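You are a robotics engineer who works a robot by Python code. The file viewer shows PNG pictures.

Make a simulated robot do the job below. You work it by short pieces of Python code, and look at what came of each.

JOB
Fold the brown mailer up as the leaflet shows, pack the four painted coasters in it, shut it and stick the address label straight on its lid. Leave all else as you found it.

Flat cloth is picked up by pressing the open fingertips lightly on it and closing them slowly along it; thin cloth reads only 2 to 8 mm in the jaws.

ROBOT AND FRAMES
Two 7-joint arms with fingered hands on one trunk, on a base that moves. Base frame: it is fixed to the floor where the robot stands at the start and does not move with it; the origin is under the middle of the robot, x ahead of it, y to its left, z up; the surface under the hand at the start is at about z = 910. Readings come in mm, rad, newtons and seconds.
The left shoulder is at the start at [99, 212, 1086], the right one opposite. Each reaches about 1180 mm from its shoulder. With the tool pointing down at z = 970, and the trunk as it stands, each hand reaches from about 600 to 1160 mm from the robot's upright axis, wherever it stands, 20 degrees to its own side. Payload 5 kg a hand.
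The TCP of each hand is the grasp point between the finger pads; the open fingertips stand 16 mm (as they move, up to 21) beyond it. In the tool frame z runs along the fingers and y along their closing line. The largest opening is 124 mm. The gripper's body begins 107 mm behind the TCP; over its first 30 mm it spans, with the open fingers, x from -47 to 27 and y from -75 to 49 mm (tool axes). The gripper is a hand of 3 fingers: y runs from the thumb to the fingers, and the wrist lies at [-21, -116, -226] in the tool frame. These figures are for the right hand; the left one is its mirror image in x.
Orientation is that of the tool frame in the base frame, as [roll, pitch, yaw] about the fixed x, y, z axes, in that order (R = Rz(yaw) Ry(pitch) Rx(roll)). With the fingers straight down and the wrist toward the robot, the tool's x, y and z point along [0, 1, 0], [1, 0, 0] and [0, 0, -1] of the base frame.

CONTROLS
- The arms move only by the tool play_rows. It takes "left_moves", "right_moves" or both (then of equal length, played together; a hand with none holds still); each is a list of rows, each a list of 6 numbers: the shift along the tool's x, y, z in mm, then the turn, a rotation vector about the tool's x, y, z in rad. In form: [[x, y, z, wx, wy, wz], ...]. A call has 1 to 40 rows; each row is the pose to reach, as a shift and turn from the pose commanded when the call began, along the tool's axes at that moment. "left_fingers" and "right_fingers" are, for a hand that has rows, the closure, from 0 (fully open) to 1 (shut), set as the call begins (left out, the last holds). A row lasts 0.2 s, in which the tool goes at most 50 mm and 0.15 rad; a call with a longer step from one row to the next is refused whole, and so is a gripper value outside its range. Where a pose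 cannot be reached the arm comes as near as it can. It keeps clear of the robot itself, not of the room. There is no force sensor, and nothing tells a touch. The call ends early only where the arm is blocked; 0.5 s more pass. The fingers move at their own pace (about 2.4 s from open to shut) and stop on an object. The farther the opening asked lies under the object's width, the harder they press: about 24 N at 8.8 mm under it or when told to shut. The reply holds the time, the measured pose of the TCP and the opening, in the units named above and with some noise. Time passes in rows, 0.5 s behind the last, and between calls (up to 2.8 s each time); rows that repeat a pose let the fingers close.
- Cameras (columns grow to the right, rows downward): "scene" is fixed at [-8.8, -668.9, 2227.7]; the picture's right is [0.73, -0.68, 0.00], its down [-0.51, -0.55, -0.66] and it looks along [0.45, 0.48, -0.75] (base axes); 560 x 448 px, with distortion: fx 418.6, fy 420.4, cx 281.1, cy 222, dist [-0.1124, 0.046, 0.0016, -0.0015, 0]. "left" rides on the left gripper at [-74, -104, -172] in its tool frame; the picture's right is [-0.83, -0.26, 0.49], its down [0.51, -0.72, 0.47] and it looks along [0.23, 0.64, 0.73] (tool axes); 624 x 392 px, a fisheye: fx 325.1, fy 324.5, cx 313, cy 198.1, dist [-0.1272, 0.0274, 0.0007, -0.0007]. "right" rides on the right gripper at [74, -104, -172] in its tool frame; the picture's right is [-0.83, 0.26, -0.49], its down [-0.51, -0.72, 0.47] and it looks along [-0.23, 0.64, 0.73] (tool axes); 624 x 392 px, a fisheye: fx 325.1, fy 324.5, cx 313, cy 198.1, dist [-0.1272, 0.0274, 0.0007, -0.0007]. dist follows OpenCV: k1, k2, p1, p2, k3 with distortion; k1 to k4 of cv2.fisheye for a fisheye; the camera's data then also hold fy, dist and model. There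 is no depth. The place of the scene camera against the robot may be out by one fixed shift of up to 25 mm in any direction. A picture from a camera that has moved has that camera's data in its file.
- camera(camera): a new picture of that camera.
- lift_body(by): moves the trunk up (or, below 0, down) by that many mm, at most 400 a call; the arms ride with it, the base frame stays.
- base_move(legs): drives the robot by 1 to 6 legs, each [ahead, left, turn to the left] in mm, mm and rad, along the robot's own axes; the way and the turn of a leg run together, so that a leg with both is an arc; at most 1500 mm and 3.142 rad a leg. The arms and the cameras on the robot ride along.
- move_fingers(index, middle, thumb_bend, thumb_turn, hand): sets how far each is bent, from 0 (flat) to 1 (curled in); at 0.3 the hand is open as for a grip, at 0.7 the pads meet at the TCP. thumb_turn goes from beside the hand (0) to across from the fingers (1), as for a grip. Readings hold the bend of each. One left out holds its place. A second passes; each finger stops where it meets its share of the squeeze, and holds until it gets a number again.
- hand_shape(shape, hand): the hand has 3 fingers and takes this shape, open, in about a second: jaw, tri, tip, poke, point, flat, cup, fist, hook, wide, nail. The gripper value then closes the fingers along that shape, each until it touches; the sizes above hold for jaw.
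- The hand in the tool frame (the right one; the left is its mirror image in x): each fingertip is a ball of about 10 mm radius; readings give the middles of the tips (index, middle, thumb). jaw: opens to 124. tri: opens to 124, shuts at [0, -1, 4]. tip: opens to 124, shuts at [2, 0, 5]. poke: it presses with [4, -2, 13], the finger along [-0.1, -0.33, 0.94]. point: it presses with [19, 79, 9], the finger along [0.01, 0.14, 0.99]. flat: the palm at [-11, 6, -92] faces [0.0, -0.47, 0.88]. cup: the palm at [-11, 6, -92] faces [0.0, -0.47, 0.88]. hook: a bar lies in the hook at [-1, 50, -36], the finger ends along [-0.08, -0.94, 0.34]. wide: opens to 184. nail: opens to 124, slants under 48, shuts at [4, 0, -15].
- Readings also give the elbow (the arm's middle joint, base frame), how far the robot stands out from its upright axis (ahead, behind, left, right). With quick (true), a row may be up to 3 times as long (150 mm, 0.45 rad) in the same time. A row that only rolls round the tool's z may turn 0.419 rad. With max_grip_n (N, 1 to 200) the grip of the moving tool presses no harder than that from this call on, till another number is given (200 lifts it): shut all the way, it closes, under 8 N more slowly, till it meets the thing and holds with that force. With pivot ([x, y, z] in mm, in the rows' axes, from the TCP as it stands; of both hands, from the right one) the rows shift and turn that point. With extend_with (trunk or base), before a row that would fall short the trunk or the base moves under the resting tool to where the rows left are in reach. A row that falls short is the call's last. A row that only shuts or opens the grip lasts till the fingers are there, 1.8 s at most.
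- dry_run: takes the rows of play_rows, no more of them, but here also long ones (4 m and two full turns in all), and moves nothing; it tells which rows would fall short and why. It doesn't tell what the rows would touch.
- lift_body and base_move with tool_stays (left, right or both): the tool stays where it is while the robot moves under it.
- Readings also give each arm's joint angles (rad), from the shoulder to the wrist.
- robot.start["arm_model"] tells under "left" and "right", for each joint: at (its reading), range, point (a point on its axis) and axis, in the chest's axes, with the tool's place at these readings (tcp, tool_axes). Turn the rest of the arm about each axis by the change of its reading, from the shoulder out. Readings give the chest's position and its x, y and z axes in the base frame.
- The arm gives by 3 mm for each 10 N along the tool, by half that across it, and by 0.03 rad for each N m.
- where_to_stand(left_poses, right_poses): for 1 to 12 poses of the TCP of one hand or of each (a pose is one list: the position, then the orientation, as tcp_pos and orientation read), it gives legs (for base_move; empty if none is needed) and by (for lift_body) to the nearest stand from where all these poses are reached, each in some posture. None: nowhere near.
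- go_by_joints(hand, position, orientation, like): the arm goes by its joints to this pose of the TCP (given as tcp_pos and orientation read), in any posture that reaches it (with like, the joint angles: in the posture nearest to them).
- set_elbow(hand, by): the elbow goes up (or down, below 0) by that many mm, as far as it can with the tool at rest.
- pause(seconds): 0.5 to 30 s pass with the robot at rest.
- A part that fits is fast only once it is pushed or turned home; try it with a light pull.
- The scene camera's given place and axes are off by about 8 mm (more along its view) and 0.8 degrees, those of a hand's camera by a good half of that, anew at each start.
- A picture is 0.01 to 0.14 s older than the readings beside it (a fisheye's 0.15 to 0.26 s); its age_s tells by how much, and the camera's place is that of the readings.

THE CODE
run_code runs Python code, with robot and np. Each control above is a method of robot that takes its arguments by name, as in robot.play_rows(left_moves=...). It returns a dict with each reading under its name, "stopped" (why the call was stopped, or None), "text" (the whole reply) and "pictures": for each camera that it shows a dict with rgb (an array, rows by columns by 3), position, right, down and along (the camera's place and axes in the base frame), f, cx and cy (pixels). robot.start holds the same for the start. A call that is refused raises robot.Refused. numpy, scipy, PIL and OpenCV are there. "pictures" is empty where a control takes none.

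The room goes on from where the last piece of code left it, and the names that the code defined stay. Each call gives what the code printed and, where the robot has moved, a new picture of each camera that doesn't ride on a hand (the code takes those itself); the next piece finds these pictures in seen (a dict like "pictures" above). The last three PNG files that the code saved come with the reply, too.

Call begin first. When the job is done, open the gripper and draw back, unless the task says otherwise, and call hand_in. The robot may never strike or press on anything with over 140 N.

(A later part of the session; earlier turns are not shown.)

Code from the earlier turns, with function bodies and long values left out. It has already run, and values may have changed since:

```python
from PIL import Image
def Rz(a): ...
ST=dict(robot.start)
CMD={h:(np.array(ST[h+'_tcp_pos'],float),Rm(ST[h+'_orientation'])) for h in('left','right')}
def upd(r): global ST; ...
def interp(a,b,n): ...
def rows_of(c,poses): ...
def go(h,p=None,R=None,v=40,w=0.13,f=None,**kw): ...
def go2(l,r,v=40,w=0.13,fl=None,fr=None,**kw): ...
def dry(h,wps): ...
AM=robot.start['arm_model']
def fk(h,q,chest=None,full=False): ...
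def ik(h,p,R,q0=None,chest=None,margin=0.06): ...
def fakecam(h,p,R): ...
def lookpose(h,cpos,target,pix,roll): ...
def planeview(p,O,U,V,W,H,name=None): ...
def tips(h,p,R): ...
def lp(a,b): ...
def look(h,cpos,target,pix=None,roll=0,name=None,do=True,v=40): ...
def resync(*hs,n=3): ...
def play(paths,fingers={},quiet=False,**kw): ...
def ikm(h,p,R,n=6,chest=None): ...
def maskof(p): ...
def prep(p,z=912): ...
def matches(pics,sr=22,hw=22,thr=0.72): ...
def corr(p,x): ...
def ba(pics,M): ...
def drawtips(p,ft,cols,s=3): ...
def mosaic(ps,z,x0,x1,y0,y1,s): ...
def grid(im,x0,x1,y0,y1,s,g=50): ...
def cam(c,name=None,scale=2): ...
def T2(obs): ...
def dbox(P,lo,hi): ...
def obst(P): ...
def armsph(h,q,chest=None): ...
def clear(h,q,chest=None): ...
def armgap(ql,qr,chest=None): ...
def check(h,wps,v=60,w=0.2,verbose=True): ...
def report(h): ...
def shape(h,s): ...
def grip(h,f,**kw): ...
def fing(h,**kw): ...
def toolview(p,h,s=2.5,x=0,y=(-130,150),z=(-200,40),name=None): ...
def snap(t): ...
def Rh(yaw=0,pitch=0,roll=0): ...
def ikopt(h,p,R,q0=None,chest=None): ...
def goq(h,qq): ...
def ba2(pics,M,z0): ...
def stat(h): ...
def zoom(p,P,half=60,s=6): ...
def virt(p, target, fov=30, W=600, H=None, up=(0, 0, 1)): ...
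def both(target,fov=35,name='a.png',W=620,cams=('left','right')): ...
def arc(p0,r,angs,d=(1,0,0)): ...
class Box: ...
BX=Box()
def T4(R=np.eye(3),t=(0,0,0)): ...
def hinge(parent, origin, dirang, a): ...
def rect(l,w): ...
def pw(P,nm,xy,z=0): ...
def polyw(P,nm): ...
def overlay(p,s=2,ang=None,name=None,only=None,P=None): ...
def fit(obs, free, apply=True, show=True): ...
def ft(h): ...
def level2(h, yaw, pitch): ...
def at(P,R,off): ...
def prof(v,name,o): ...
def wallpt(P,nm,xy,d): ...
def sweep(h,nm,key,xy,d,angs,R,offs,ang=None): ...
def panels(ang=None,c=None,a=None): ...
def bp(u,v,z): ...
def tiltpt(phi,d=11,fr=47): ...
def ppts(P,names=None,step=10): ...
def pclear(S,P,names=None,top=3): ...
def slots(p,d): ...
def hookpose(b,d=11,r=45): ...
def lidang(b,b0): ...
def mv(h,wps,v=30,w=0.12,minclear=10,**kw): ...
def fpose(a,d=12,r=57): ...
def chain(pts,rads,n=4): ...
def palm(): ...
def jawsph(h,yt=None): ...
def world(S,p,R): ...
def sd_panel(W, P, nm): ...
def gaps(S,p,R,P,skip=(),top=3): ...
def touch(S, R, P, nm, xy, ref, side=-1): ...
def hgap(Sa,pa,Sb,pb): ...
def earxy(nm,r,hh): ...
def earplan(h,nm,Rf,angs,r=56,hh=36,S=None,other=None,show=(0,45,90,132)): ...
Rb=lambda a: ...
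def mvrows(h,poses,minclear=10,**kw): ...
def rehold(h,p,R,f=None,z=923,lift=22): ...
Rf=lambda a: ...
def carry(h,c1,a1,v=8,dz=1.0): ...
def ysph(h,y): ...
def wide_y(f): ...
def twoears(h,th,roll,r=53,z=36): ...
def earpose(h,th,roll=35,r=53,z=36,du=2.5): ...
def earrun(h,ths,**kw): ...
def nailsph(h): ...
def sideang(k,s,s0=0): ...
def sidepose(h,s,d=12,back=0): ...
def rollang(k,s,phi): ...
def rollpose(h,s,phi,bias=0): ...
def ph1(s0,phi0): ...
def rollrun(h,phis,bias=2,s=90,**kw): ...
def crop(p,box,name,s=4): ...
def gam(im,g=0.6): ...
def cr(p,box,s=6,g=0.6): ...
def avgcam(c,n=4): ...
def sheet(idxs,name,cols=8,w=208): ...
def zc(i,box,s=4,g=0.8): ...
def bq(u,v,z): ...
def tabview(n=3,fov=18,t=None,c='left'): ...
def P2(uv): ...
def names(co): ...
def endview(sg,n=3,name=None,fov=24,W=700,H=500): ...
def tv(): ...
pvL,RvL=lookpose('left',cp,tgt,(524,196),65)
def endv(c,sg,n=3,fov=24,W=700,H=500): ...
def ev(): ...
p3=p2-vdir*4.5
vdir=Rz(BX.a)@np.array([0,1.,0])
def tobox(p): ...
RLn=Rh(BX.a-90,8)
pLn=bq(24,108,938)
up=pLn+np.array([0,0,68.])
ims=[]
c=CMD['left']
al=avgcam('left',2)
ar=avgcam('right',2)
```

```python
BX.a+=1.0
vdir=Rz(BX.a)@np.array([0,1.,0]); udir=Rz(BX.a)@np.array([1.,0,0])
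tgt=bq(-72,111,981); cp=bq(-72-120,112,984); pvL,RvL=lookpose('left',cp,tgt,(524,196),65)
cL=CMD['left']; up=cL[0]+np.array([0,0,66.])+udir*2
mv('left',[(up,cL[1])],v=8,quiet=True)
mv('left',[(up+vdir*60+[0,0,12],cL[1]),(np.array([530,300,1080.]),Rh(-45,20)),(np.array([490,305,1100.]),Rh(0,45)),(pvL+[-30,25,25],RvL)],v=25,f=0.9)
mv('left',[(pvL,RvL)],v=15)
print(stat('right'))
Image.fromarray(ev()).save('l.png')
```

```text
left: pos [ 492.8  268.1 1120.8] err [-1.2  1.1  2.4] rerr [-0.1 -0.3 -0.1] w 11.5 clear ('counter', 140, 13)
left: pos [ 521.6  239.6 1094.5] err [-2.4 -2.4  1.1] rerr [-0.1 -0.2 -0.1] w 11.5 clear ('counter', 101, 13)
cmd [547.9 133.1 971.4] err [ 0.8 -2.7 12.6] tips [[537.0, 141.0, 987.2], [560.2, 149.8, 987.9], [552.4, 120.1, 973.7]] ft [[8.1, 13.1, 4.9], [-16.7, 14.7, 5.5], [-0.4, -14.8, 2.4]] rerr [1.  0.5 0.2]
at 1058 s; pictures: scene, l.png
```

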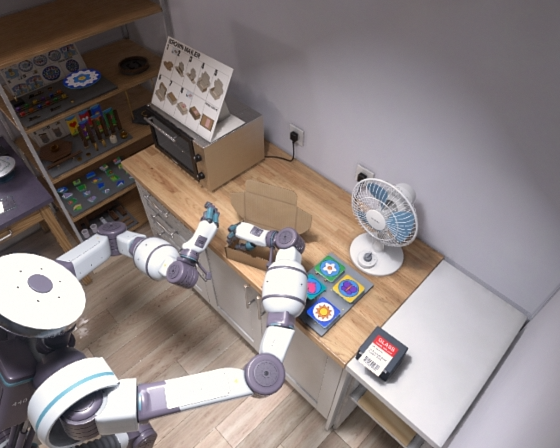

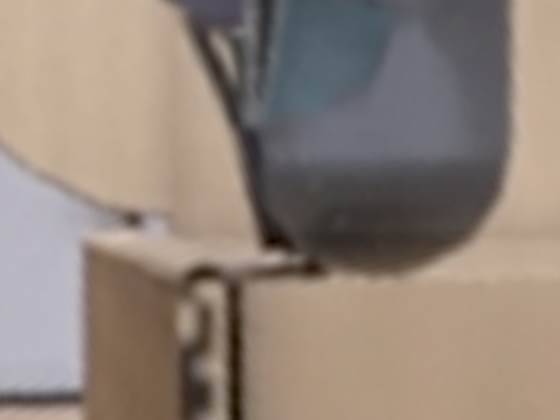

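```python
ims=[]
go('right',p3+[0,0,-16]+vdir*0.5,None,v=1.5,quiet=True); upd(robot.pause(seconds=20)); print(stat('right')); ims.append(ev())
go('right',p3+[0,0,-3]+vdir*0.5,None,v=2,quiet=True); print(stat('right')); ims.append(ev())
go('right',p3+[0,0,8]+vdir*0.5,None,v=1.5,quiet=True); print(stat('right')); ims.append(ev())
upd(robot.pause(seconds=20)); ims.append(ev())
Image.fromarray(np.vstack([np.hstack(ims[:2]),np.hstack(ims[2:])])).save('l.png')
ar=avgcam('right',2); Image.fromarray(zc(ar,(220,220,440,392),5,0.6)).save('r.png')
```

```text
cmd [547.9 133.1 966.4] err [ 0.9 -3.1 16.7] tips [[536.3, 141.4, 987.0], [560.4, 149.4, 987.1], [552.4, 119.8, 972.7]] ft [[8.7, 14.2, 5.0], [-16.7, 14.7, 5.5], [-0.4, -14.8, 2.4]] rerr [1.4 0.7 0. ]
cmd [547.9 133.1 979.4] err [ 1.  -2.  -0.8] tips [[536.1, 141.9, 982.0], [560.4, 150.6, 982.2], [552.6, 120.6, 968.6]] ft [[9.1, 13.7, 4.6], [-16.7, 14.7, 5.5], [-0.4, -14.8, 2.4]] rerr [-0.1 -0.1  0.1]
cmd [547.9 133.1 990.4] err [-1.1 -2.6 -0.2] tips [[535.5, 142.6, 993.3], [558.3, 150.0, 993.8], [550.5, 120.0, 980.2]] ft [[7.3, 14.2, 5.3], [-16.7, 14.7, 5.5], [-0.4, -14.8, 2.4]] rerr [-0.1 -0.1  0.1]
at 1103 s; pictures: scene, l.png, r.png
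```

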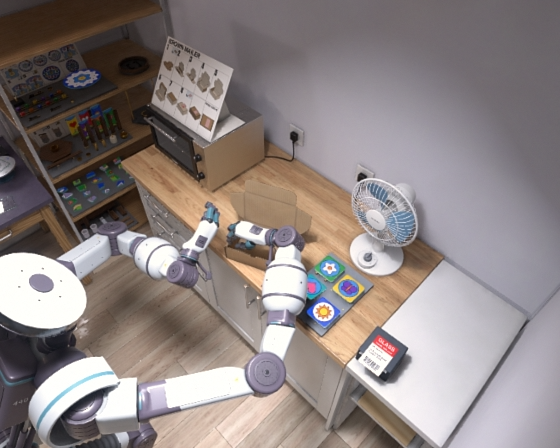

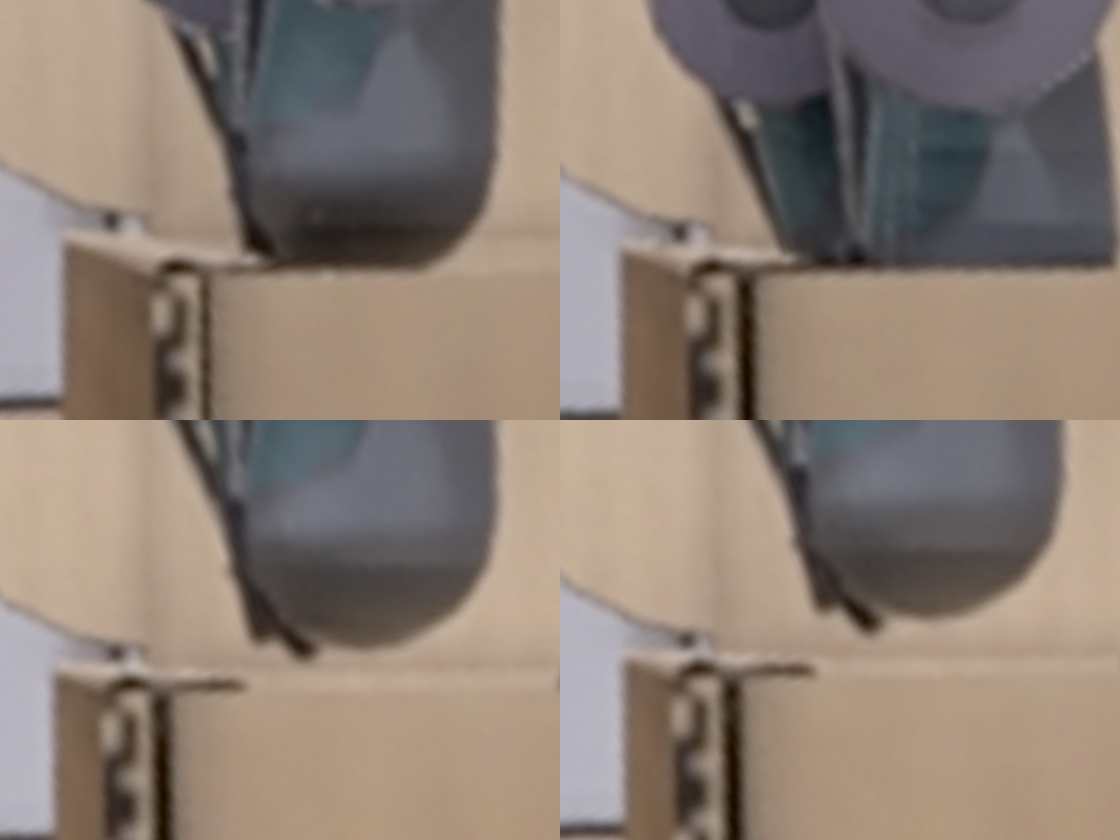

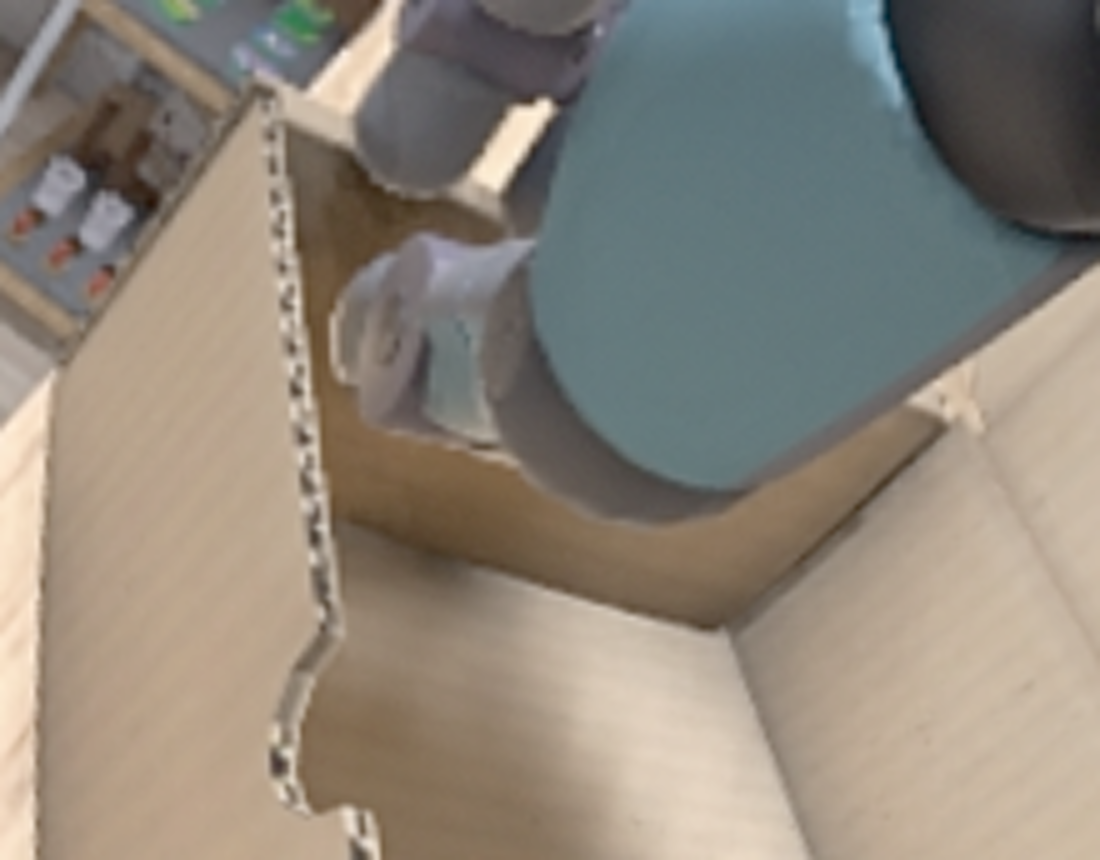

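```python
BX.ang.update(sL=90,rL=90,iL=90,sR=88,rR=61,iR=90)
c=CMD['right'][0]
mv('right',[(c+[0,0,40],None if False else CMD['right'][1])],v=10,quiet=True)
mv('right',[(np.array([600,-70,1060.]),Rh(75,5))],v=25,f=0.5)
mv('left',[(pvL+[-30,25,25],RvL),(np.array([490,305,1100.]),Rh(0,45)),(np.array([520,200,1090.]),Rh(-40,5))],v=25,f=0.93)
al=avgcam('left',2); ar=avgcam('right',2)
overlay(al,name='l.png',only=['base','front']); overlay(ar,name='r.png',only=['base','front'])
print(np.round(ST['left_joint angles'],1),np.round(ST['right_joint angles'],1))
```

```text
right: pos [ 601.8  -71.  1059.1] err [ 1.8 -1.  -0.9] rerr [-0.2  0.1  0.1] w 61.1 clear ('coasters', 192, 15)
left: pos [ 520.3  198.6 1091.4] err [ 0.3 -1.4  1.4] rerr [-0.3 -0.   0. ] w 9.3 clear ('counter', 185, 5)
[ 1.8  0.5 -0.5  1.9  1.1 -1.7  0.2] [ 2.3  0.8 -1.4  1.4  2.1 -1.3 -0.7]
at 1112 s; pictures: scene, l.png, r.png
```

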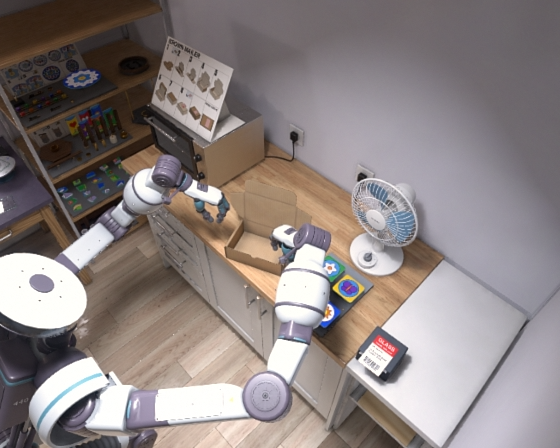

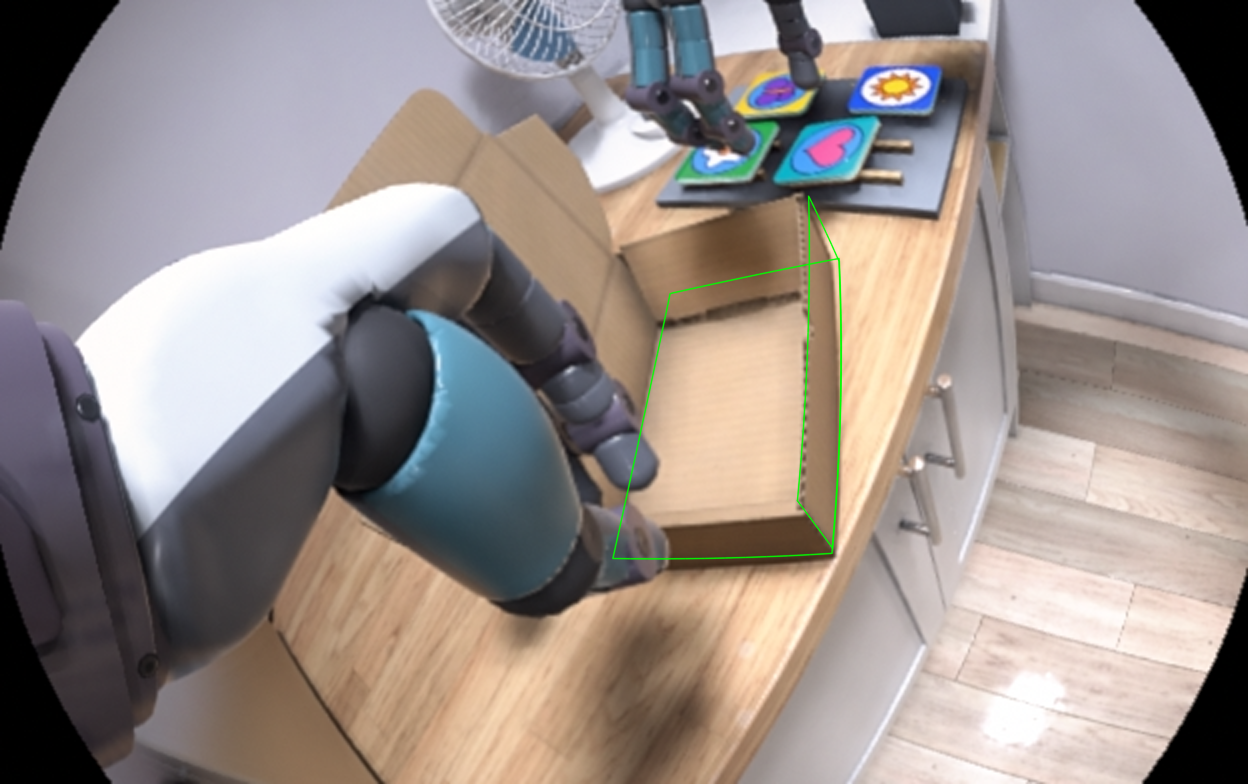

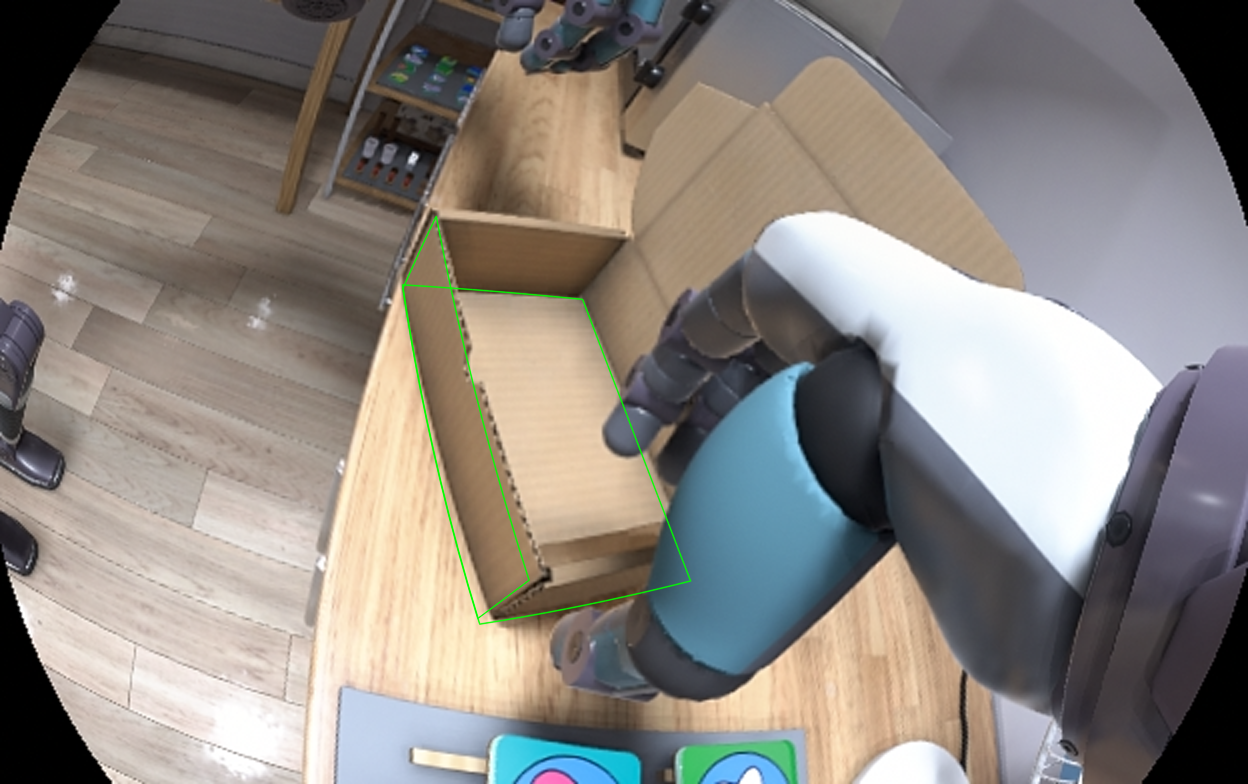

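```python
obs=[(ar,'base',(-75,-117),(494,618)),(ar,'base',(72.5,107),(582,301)),(ar,'sL',(67.4,73.5),(432,210)),(ar,'base',(-75,117),(403,285)),(ar,'lid',(144.5,104),(767,104)),(ar,'front',(67.5,-112),(436,214)),(ar,'front',(67.5,112),(545,573)),
     (al,'base',(-75,-117),(836,259)),(al,'sL',(67.4,73.5),(803,514)),(al,'base',(-75,117),(833,555)),(al,'lid',(144.5,-104),(487,135)),(al,'iR',(65.5,68.5),(661,320))]
print([pw(panels(),o[1],o[2]).round() for o in obs])
fit(obs,['x','y','a','front','back','iR'])
overlay(al,name='l.png',only=['base','front','iR','lid']); overlay(ar,name='r.png',only=['base','front','iR','lid'])
q=np.array(ST['right_joint angles'])
for phi in [225,240,255,270]:
    p,R,f,S,P=rollpose('right',90,phi,0); p=p+Rz(BX.a)@[24,0,0]; q,e=ik('right',p,R,q,margin=0.02); print(phi,p.round(),round(e,1),q.round(2),clear('right',q),gaps(S,p,R,panels(),top=3))
print(AM['right']['range'])
```

```text
[array([601., -67., 911.]), array([653., 196., 911.]), array([514., 148., 978.]), array([512., 149., 911.]), array([ 675.,  202., 1122.]), array([516., 145., 978.]), array([601., -62., 978.]), array([601., -67., 911.]), array([514., 148., 978.]), array([512., 149., 911.]), array([ 754.,    9., 1122.]), array([719.,  23., 926.])]
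{'x': 627.2, 'y': 74.7, 'a': 24.3, 'front': 92.2, 'back': 84.7, 'iR': 99.5} res [-2.   1.6 -0.8 -0.5  0.2  0.1 -2.1 -2.2 -0.7  0.9  0.2  0.1 -0.3 -0.3 -2.6  0.4 -2.  -2.   0.6  1.5 -1.2 -1.8 -2.5 -1.1]
225 [686.  -6. 960.] 0.0 [ 2.24  0.3  -1.44  0.62  2.13 -1.73 -1.58] ('fan', 34, 11) [(-2, 'sR', 38), (1, 'rR', 34), (3, 'eBR', 38)]
240 [688. -10. 956.] 0.0 [ 2.25  0.3  -1.47  0.66  2.09 -1.71 -1.56] ('fan', 40, 11) [(-2, 'sR', 38), (0, 'rR', 34), (3, 'eBR', 38)]
255 [690. -14. 954.] 0.0 [ 2.25  0.3  -1.47  0.65  2.08 -1.71 -1.57] ('fan', 39, 11) [(-3, 'iR', 12), (-2, 'sR', 38), (2, 'rR', 34)]
270 [692. -18. 954.] 0.0 [ 2.24  0.29 -1.45  0.58  2.11 -1.74 -1.61] ('fan', 28, 11) [(-10, 'iR', 12), (-1, 'sR', 38), (3, 'eBR', 38)]
[[-1.15192, 2.96706], [-0.40143, 2.56563], [-2.56563, 2.56563], [0.03491, 2.51327], [-2.86234, 2.86234], [-2.00713, 2.00713], [-3.00197, 3.00197]]
at 1112 s; pictures: l.png, r.png
```

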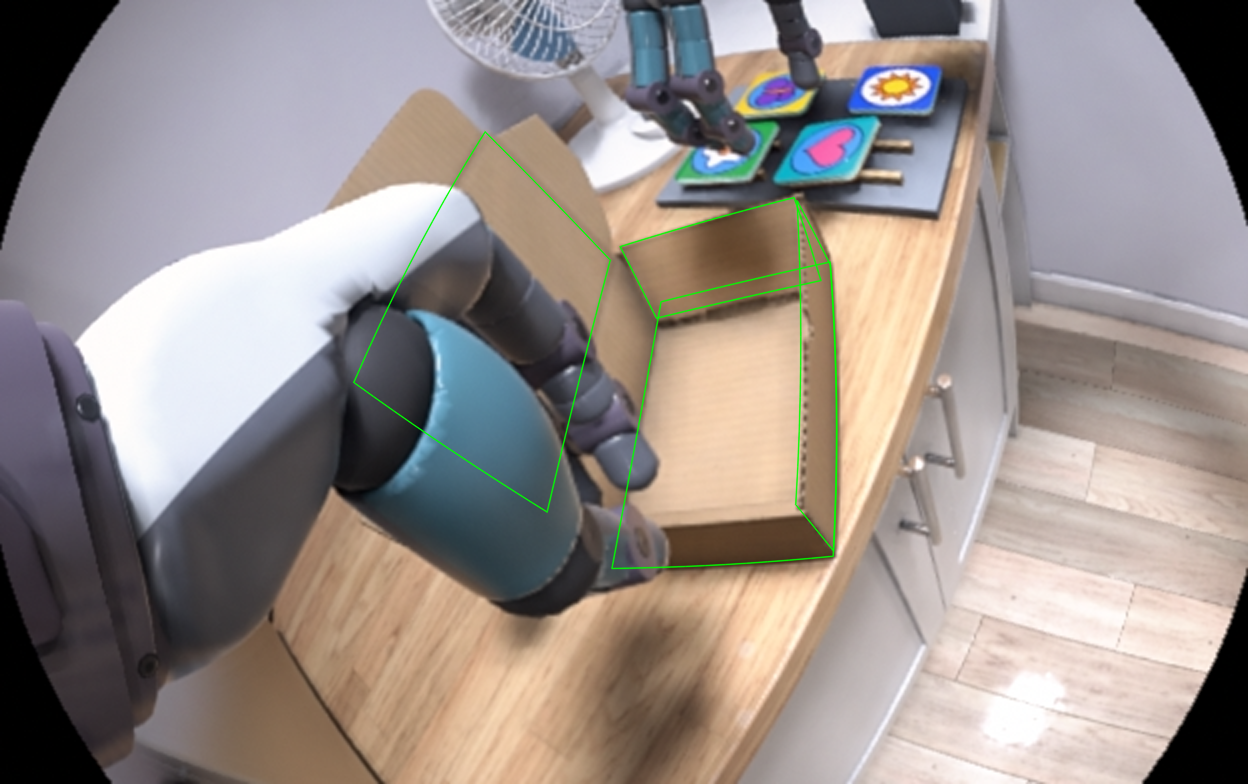

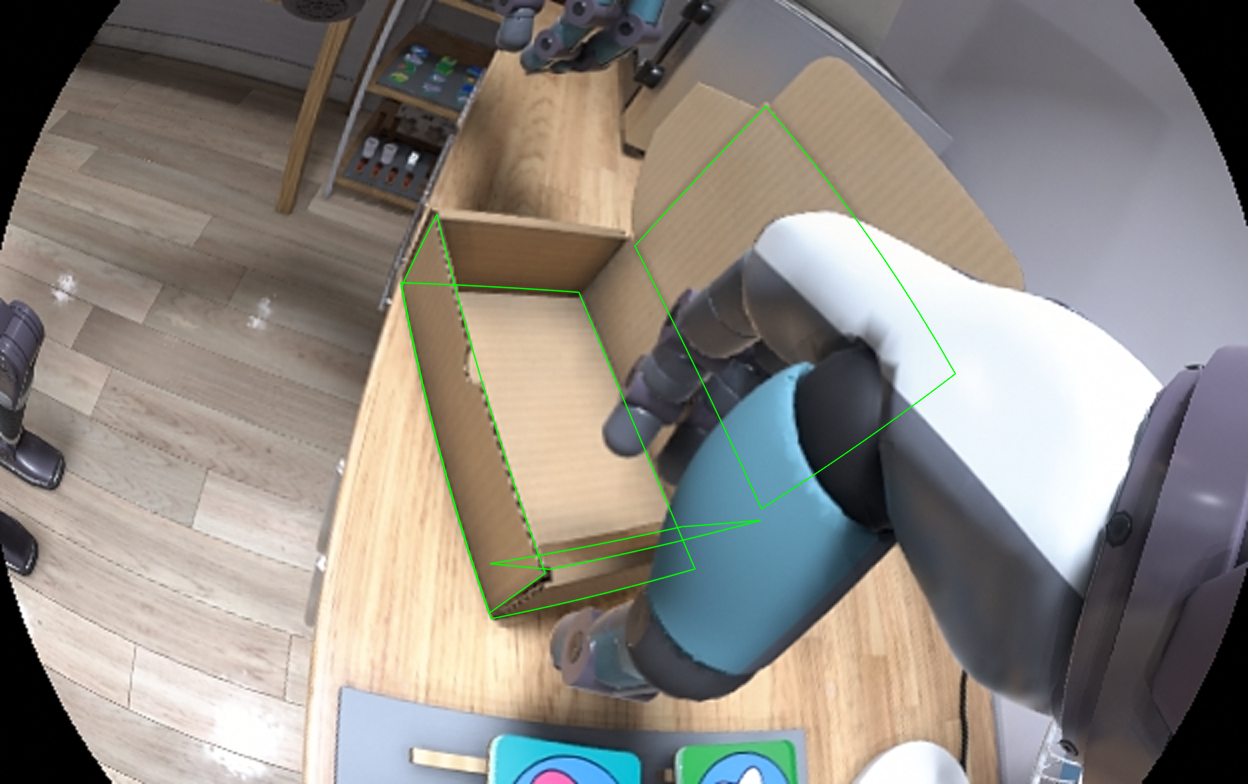

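```python
mv('left',[(np.array([500,300,1090.]),Rh(-45,5))],v=30)
Rg=Rh(BX.a+3,0); pg=bq(-74,-25,952)
print(gaps(ysph('right',28),pg,Rg,panels(),top=3))
mv('right',[(pg+[0,0,75],Rg)],v=25,f=0.7,quiet=True); mv('right',[(pg,Rg)],v=12,quiet=True)
grip('right',1.0,max_grip_n=15)
carry('right',(612,112),2,v=5,dz=0.5)
grip('right',0.7,max_grip_n=24)
c=CMD['right'][0]
mv('right',[(np.r_[c[:2],1020],CMD['right'][1])],v=15,quiet=True)
mv('right',[(np.array([590,-40,1050]),Rh(70,5))],v=25,f=0.55)
mv('left',[(np.array([540,220,1090]),Rh(-45,5))],v=30)
al=avgcam('left',2); ar=avgcam('right',2)
overlay(al,name='l.png',only=['base']); overlay(ar,name='r.png',only=['base'])
```

```text
left: pos [ 498.5  299.5 1090.3] err [-1.5 -0.5  0.3] rerr [ 0.  -0.2 -0.1] w 9.3 clear ('oven', 196, 15)
[(14, 'front', 12), (24, 'base', 12), (43, 'iR', 25)]
right grip 1.0 [0.7, 0.7, 0.7, 1.0] [[7.6, 8.7, 4.3], [-14.8, 9.5, 4.3], [0.1, -10.8, 3.6]] 0.1
right: pos [541.8  84.6 952. ] err [2.9 0.2 0. ] rerr [ 0.2  0.1 -0. ] w 0.1 clear ('counter', 124, 15)
right grip 0.7 [0.58, 0.58, 0.59, 1.0] [[7.7, 28.9, 5.8], [-16.3, 29.9, 4.8], [0.0, -29.5, 4.4]] 36.6
right: pos [ 593.2  -42.  1047.6] err [ 3.2 -2.  -2.4] rerr [ 0.1 -0.2  0.1] w 53.1 clear ('coasters', 186, 15)
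left: pos [ 539.8  219.5 1090.6] err [-0.2 -0.5  0.6] rerr [ 0.2 -0.1 -0.1] w 9.3 clear ('counter', 183, 5)
at 1131 s; pictures: scene, l.png, r.png
```

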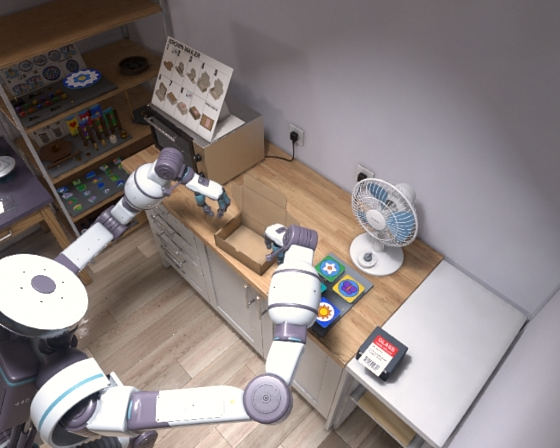

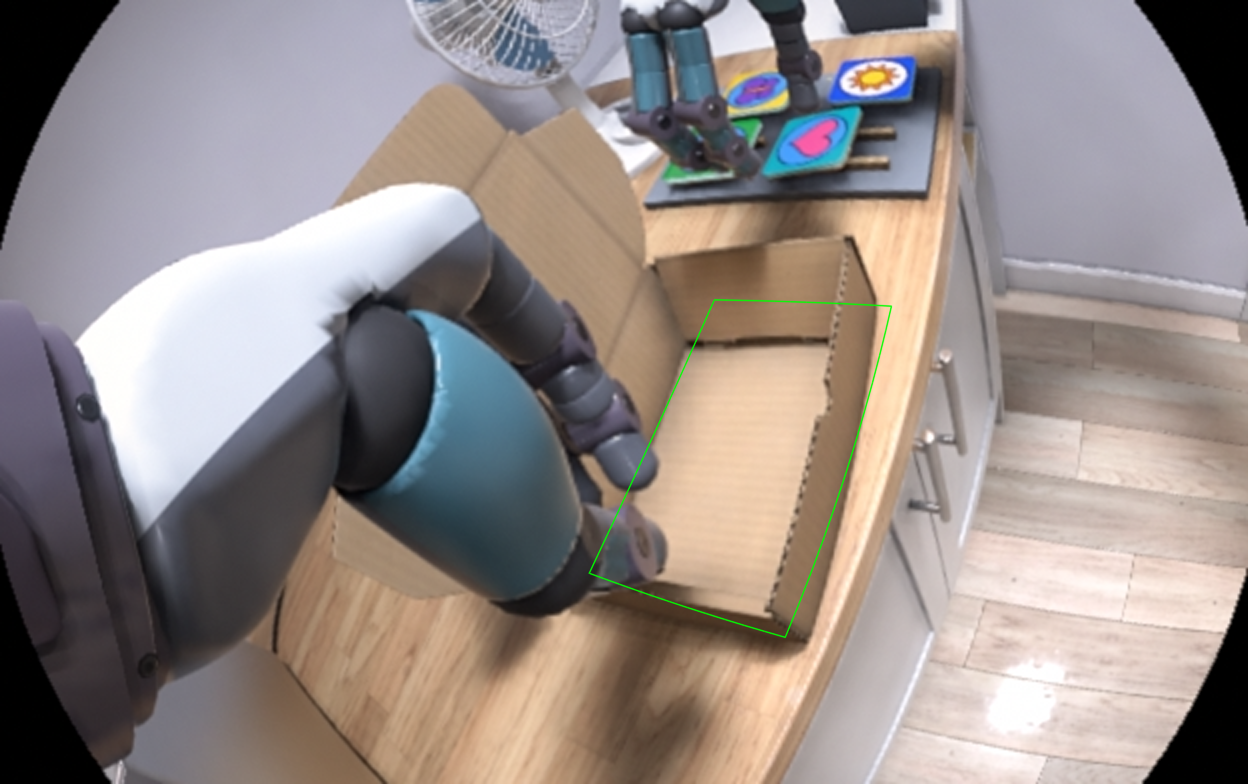

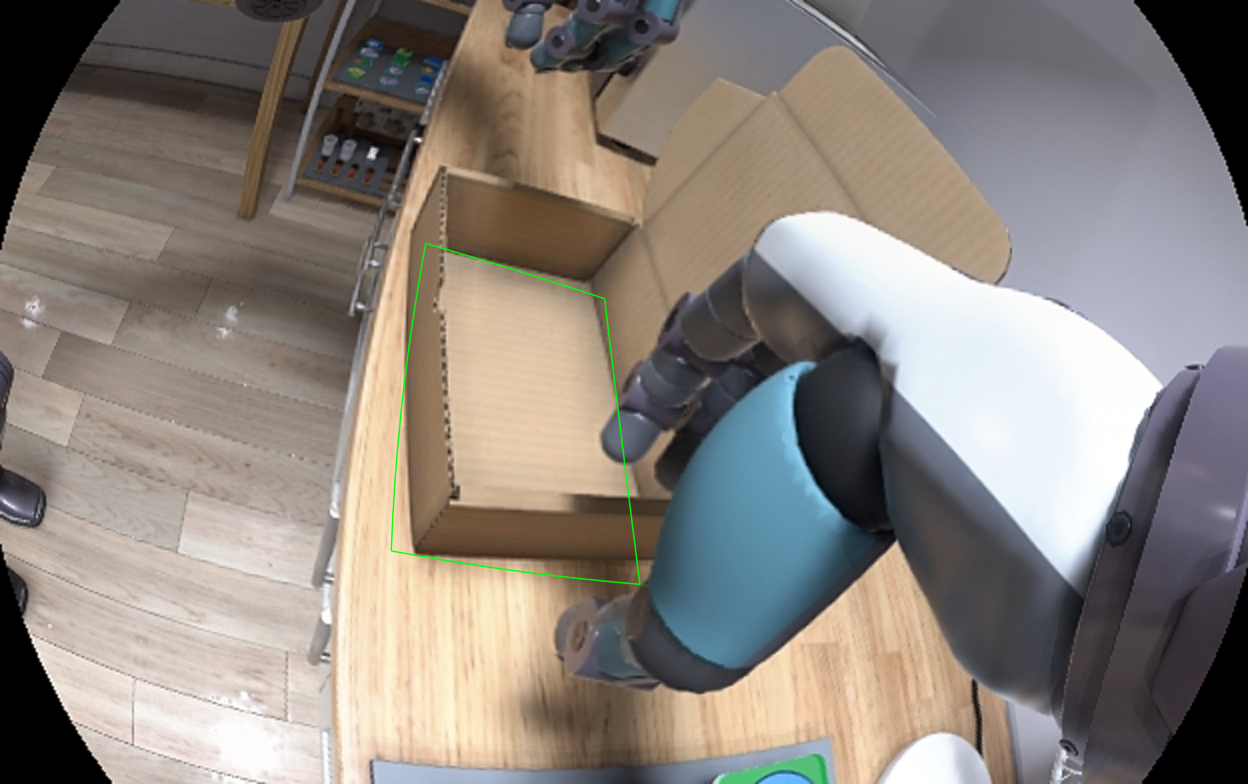

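```python
obs=[(ar,'base',(-75,-117),(414,554)),(ar,'base',(72.5,107),(592,282)),(ar,'sL',(67.4,73.5),(441,167)),(ar,'base',(-75,117),(412,233)),(ar,'lid',(144.5,104),(777,92)),(ar,'front',(67.5,112),(454,495)),
     (al,'base',(-75,-117),(876,300)),(al,'sL',(67.4,73.5),(771,620)),(al,'base',(-75,117),(805,642)),(al,'lid',(144.5,-104),(510,131)),(al,'iR',(65.5,68.5),(692,341))]
fit(obs,['x','y','a','front','back','iR'])
vdir=Rz(BX.a)@np.array([0,1.,0]); udir=Rz(BX.a)@np.array([1.,0,0])
q=np.array(ST['right_joint angles']); P=panels()
for phi in [225,240,255,270]:
    p,R,f,S,_=rollpose('right',90,phi,0); p=p+udir*24; q,e=ik('right',p,R,q,margin=0.02); print(phi,p.round(),round(f,2),round(e,1),q.round(2),clear('right',q),gaps(S,p,R,P,top=3))
pR=bq(22,-112,937); RR=Rh(BX.a+90,8); qR,e=ik('right',pR,RR,q,margin=0.02)
Rl=Rh(BX.a-90-4,33,1); Sl=ysph('left',13.8); W=world(Sl,np.zeros(3),Rl); pl_=bq(-55,-104.5,993)-W[12,:3]
ql,e2=ik('left',pl_,Rl,np.array(ST['left_joint angles']),margin=0.02)
print(e,clear('right',qR),e2,ql.round(2),clear('left',ql),armgap(ql,qR),hgap(Sl,(pl_,Rl),ysph('right',28),(pR,RR)),gaps(Sl,pl_,Rl,P,top=4))
```

```text
{'x': 610.9, 'y': 120.6, 'a': 8.4, 'front': 91.6, 'back': 84.8, 'iR': 99.4} res [-1.   0.6 -2.5  2.   0.3 -0.1 -2.3  1.9 -2.   1.4  0.1 -1.7  0.   2.2 -2.7 -3.2  0.8  1.4 -0.6  0.1 -3.9 -2. ]
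225 [645.  27. 960.] 0.7 0.0 [ 2.23  0.49 -1.43  1.07  2.1  -1.44 -1.13] ('fan', 105, 11) [(-2, 'sR', 38), (1, 'rR', 34), (3, 'eBR', 38)]
240 [646.  22. 956.] 0.77 0.0 [ 2.25  0.48 -1.46  1.07  2.06 -1.46 -1.11] ('fan', 109, 11) [(-2, 'sR', 38), (0, 'rR', 34), (3, 'eBR', 38)]
255 [647.  18. 954.] 0.84 0.0 [ 2.25  0.48 -1.47  1.07  2.06 -1.46 -1.11] ('fan', 108, 11) [(-3, 'iR', 12), (-2, 'sR', 38), (2, 'rR', 34)]
270 [647.  14. 954.] 0.91 0.0 [ 2.23  0.5  -1.44  1.06  2.09 -1.45 -1.14] ('fan', 102, 11) [(-10, 'iR', 12), (-1, 'sR', 38), (3, 'eBR', 38)]
5.2874439236803995e-05 ('fan', 93, 11) 0.0067680378124789645 [ 1.61  0.26 -0.51  1.49  1.59 -1.31 -0.7 ] ('counter', 42, 8) 82 16 [(1, 'iR', 12), (1, 'rR', 12), (7, 'eFR', 12), (8, 'sR', 12)]
at 1131 s; pictures: none, as the robot has not moved
```

```python
pa=bq(22,-97,948)
print(gaps(ysph('right',37),pa,RR,P,top=4))
mv('right',[(pa+[0,0,70],RR)],v=25,f=0.55,quiet=True); mv('right',[(pa,RR)],v=10,quiet=True)
for y,z in [(32,945),(27,941),(23,939),(19,938),(16,937),(13,937)]:
    c=CMD['right']; play({'right':interp(c,(bq(22,-129+y,z),RR),2)},{'right':(71.5-y)/62.5},quiet=True)
grip('right',1.0,max_grip_n=14); print(stat('right'))
mv('left',[(bq(-70,20,1040),Rl),(pl_+[0,0,14],Rl)],v=20)
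al=avgcam('left',2); ar=avgcam('right',2)
overlay(al,name='l.png',only=['sR']); overlay(ar,name='r.png',only=['sR','rR']); print(stat('left'))
```

```text
[(6, 'sR', 38), (11, 'eBR', 38), (11, 'rR', 32), (17, 'iR', 32)]
right grip 1.0 [0.69, 0.68, 0.67, 1.0] [[9.0, 13.8, 4.4], [-16.0, 14.1, 4.0], [-0.5, -12.2, 2.0]] 10.1
cmd [649.5   9.  937. ] err [ 1.  -0.3 -0.1] tips [[639.5, 21.5, 934.4], [664.2, 25.4, 934.8], [652.7, -2.9, 933.3]] ft [[9.0, 13.8, 4.4], [-16.0, 14.1, 4.0], [-0.5, -12.2, 2.0]] rerr [-0.3  0.2 -0. ]
left: pos [ 578.6   23.9 1006.7] err [-0.9 -0.3  3. ] rerr [-0.  -0.  -0.1] w 9.3 clear ('counter', 48, 8)
cmd [ 579.5   24.2 1003.7] err [-0.9 -0.3  3. ] tips [[571.3, 9.4, 1010.4], [595.2, 11.0, 1009.8], [577.3, 34.3, 996.3]] ft [[-8.4, 13.7, 4.4], [15.5, 13.5, 5.3], [-0.6, -14.5, 3.0]] rerr [-0.  -0.  -0.1]
at 1145 s; pictures: scene, l.png, r.png
```

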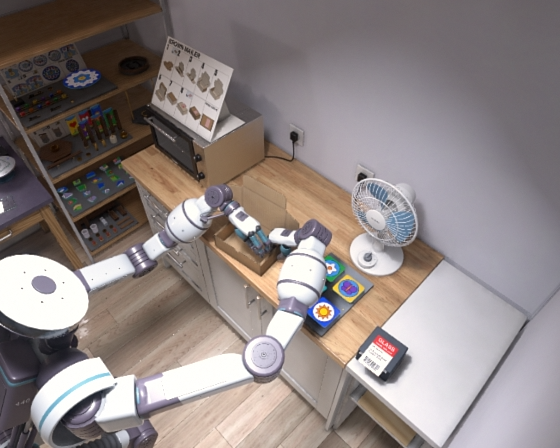

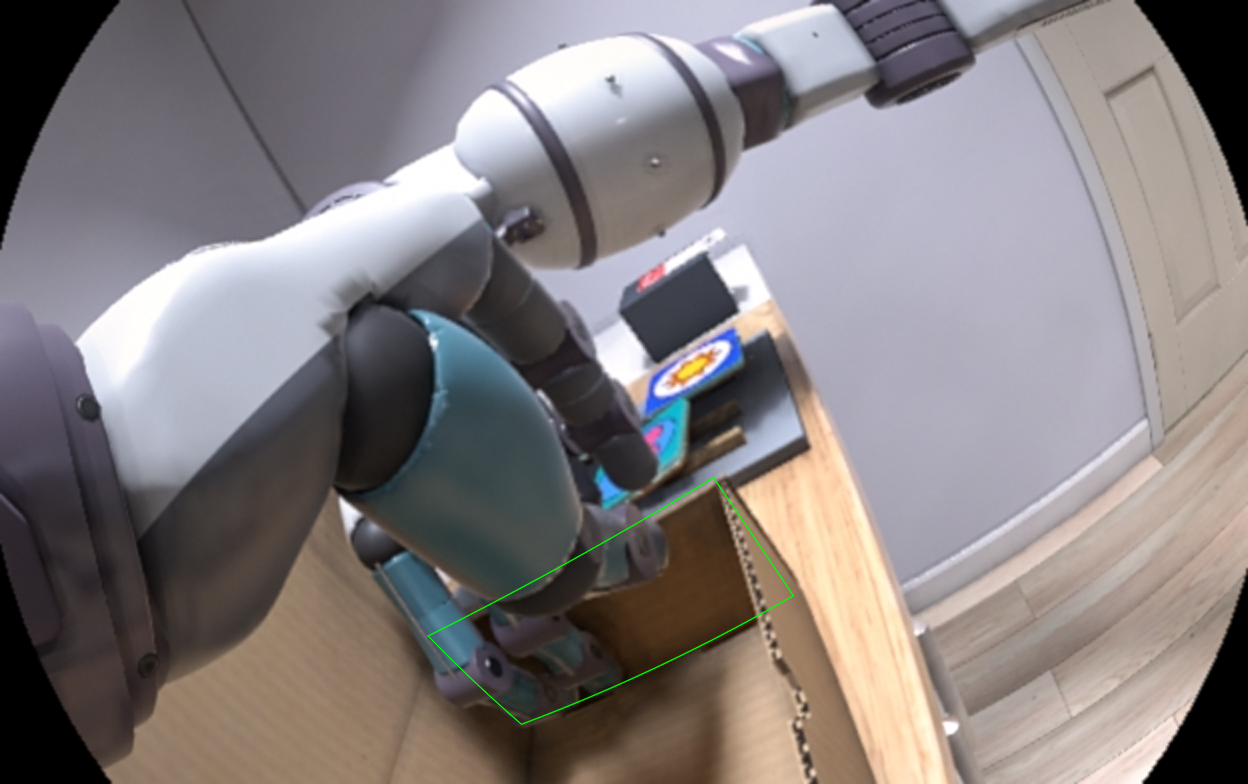

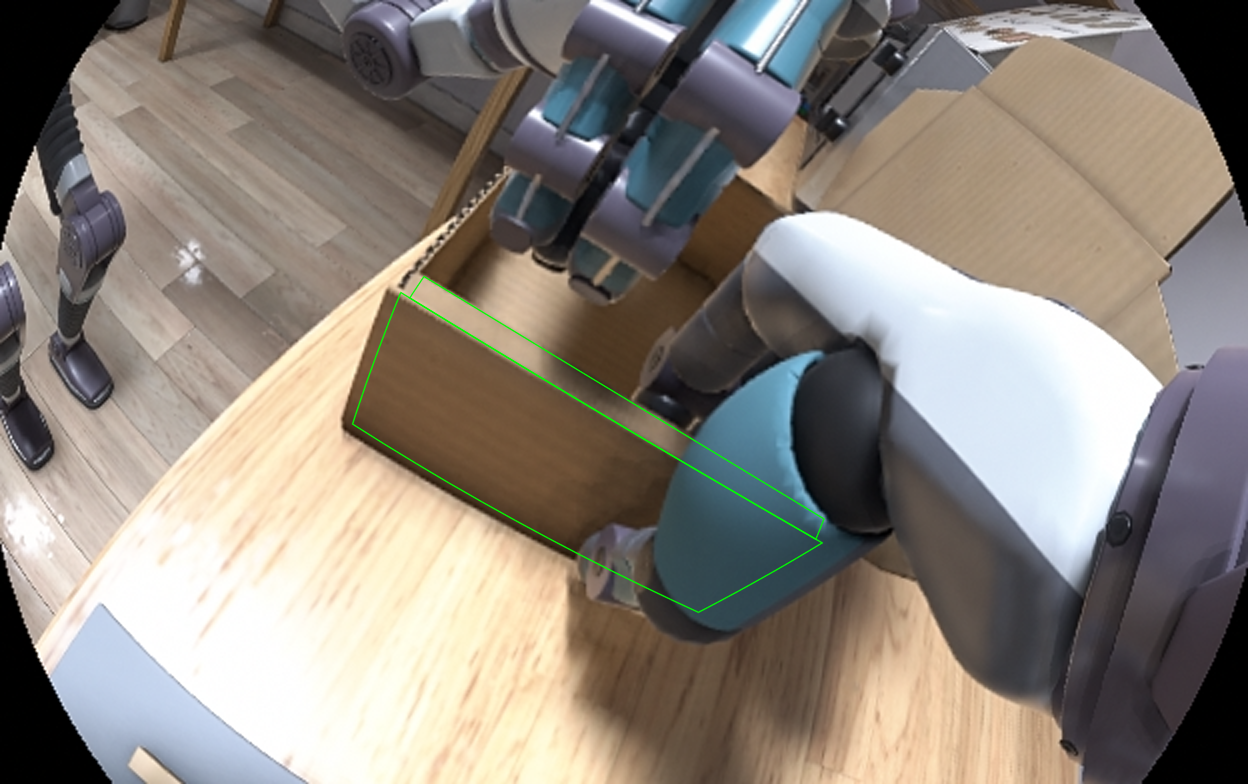

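```python
pl_=np.array([579.5,24.2,988.]); go('left',pl_,None,v=3,quiet=True); print(stat('left'))
ar=avgcam('right',3); Image.fromarray(zc(ar,(180,100,360,220),6,0.7)).save('r.png')
```

```text
cmd [579.5  24.2 988. ] err [-1.2 -0.6  1.1] tips [[571.1, 9.0, 992.8], [594.9, 10.8, 992.3], [577.0, 34.0, 978.7]] ft [[-8.4, 13.7, 4.4], [15.5, 13.5, 5.3], [-0.6, -14.5, 3.0]] rerr [-0.1 -0.1  0.1]
at 1146 s; pictures: scene, r.png
```

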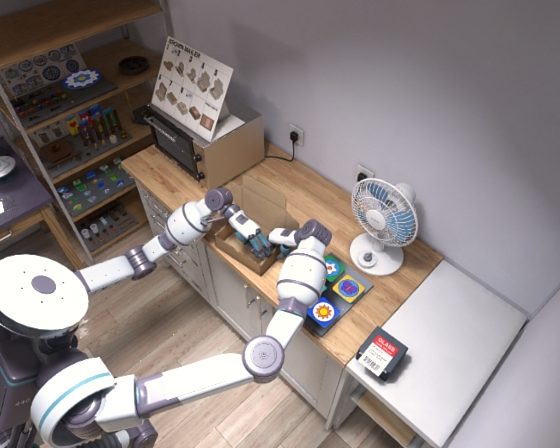

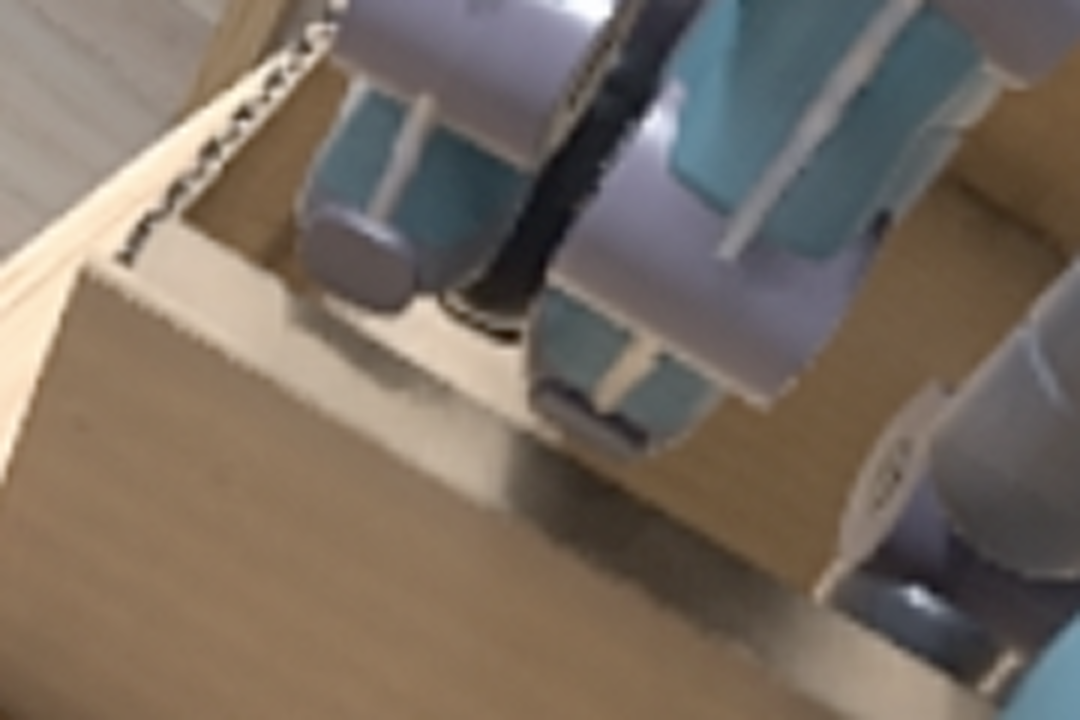

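```python
pl_=pl_-vdir*1.8; go('left',pl_+[0,0,1],None,v=2,quiet=True); go('left',pl_+[0,0,-5],None,v=1.5,quiet=True); print(stat('left'))
ar=avgcam('right',3); Image.fromarray(zc(ar,(180,100,360,220),6,0.7)).save('r.png')
```

```text
cmd [579.8  22.4 983. ] err [-1.1 -1.2  5.9] tips [[572.3, 5.0, 992.4], [595.3, 8.4, 992.2], [577.7, 31.9, 976.7]] ft [[-7.8, 15.0, 5.6], [15.5, 13.5, 5.3], [-0.2, -15.7, 4.2]] rerr [-0.4 -0.1  0.2]
at 1148 s; pictures: scene, r.png
```

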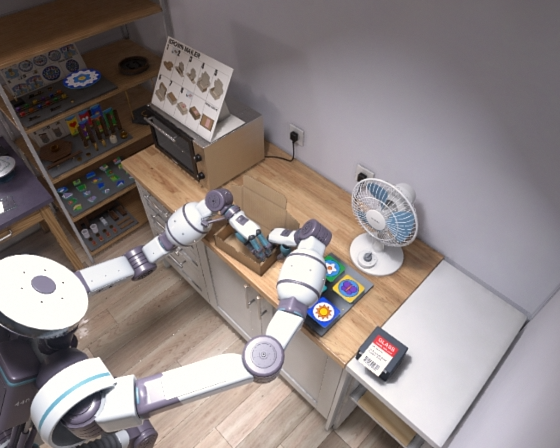

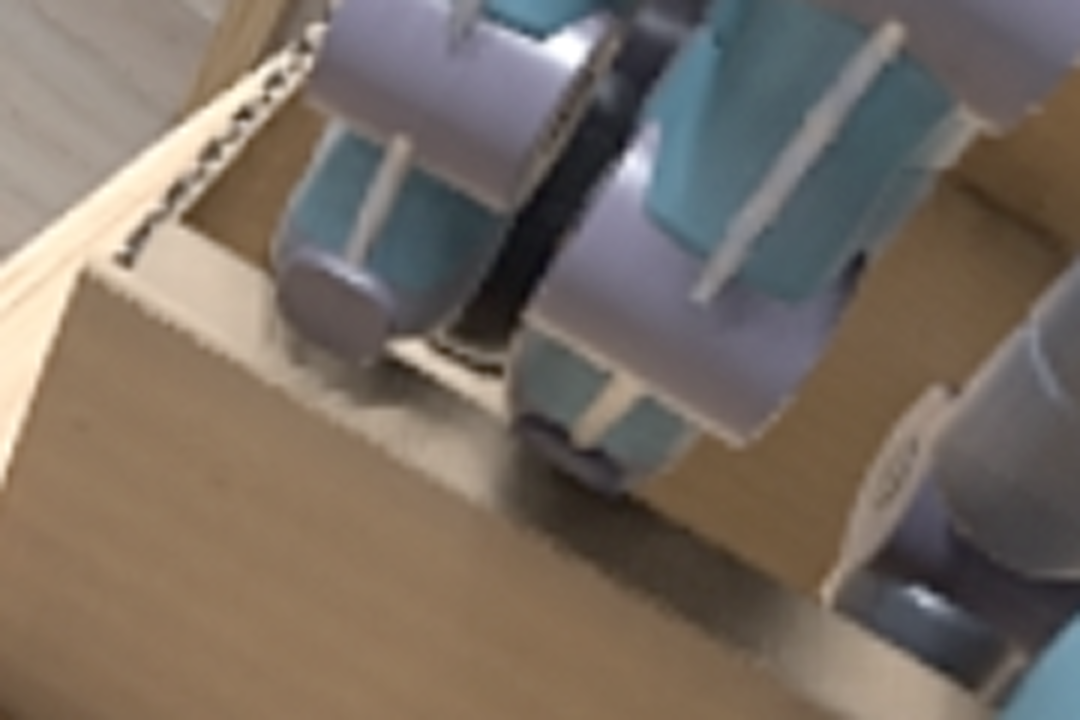

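```python
def rv(): return zc(avgcam('right',2),(180,110,340,210),4,0.7)
go('left',pl_+[0,0,1],None,v=2,quiet=True); pl_=pl_+vdir*1.5; go('left',pl_+[0,0,1],None,v=2,quiet=True); go('left',pl_+[0,0,-5],None,v=1.5,quiet=True); print(stat('left'))
ims=[rv()]
grip('right',1.0,max_grip_n=8)
for dz in [-10,-15,-20]:
    go('left',pl_+[0,0,dz],None,v=1.5,quiet=True); print(stat('left')); ims.append(rv())
Image.fromarray(np.vstack([np.hstack(ims[:2]),np.hstack(ims[2:])])).save('r.png')
```

```text
cmd [579.5  23.9 983. ] err [-0.8 -0.6  4.1] tips [[571.8, 7.1, 991.4], [596.3, 10.9, 992.3], [577.8, 34.1, 975.0]] ft [[-8.2, 15.4, 4.8], [16.5, 14.3, 3.5], [-0.2, -15.7, 4.2]] rerr [-0.3 -0.2  0.1]
right grip 1.0 [0.69, 0.67, 0.68, 1.0] [[8.4, 12.9, 4.2], [-15.8, 13.7, 4.7], [0.5, -12.3, 3.4]] 8.5
cmd [579.5  23.9 978. ] err [-1.7  0.4  7.4] tips [[570.9, 8.2, 989.8], [595.4, 11.9, 990.6], [576.8, 35.0, 973.2]] ft [[-8.2, 15.4, 4.8], [16.5, 14.3, 3.5], [-0.2, -15.7, 4.2]] rerr [-0.7 -0.   0.1]
cmd [579.5  23.9 973. ] err [-1.3  1.6 11.9] tips [[570.1, 9.2, 988.0], [595.8, 13.2, 990.3], [577.2, 36.1, 972.6]] ft [[-9.5, 14.6, 6.1], [16.5, 14.3, 3.5], [-0.2, -15.7, 4.2]] rerr [-1.2  0.   0.1]
cmd [579.5  23.9 968. ] err [-1.4  2.7 15.7] tips [[570.3, 10.1, 987.7], [595.7, 14.4, 989.2], [577.1, 37.1, 971.3]] ft [[-9.2, 15.3, 5.6], [16.5, 14.3, 3.5], [-0.2, -15.7, 4.2]] rerr [-1.8 -0.1  0.2]
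at 1156 s; pictures: scene, r.png
```

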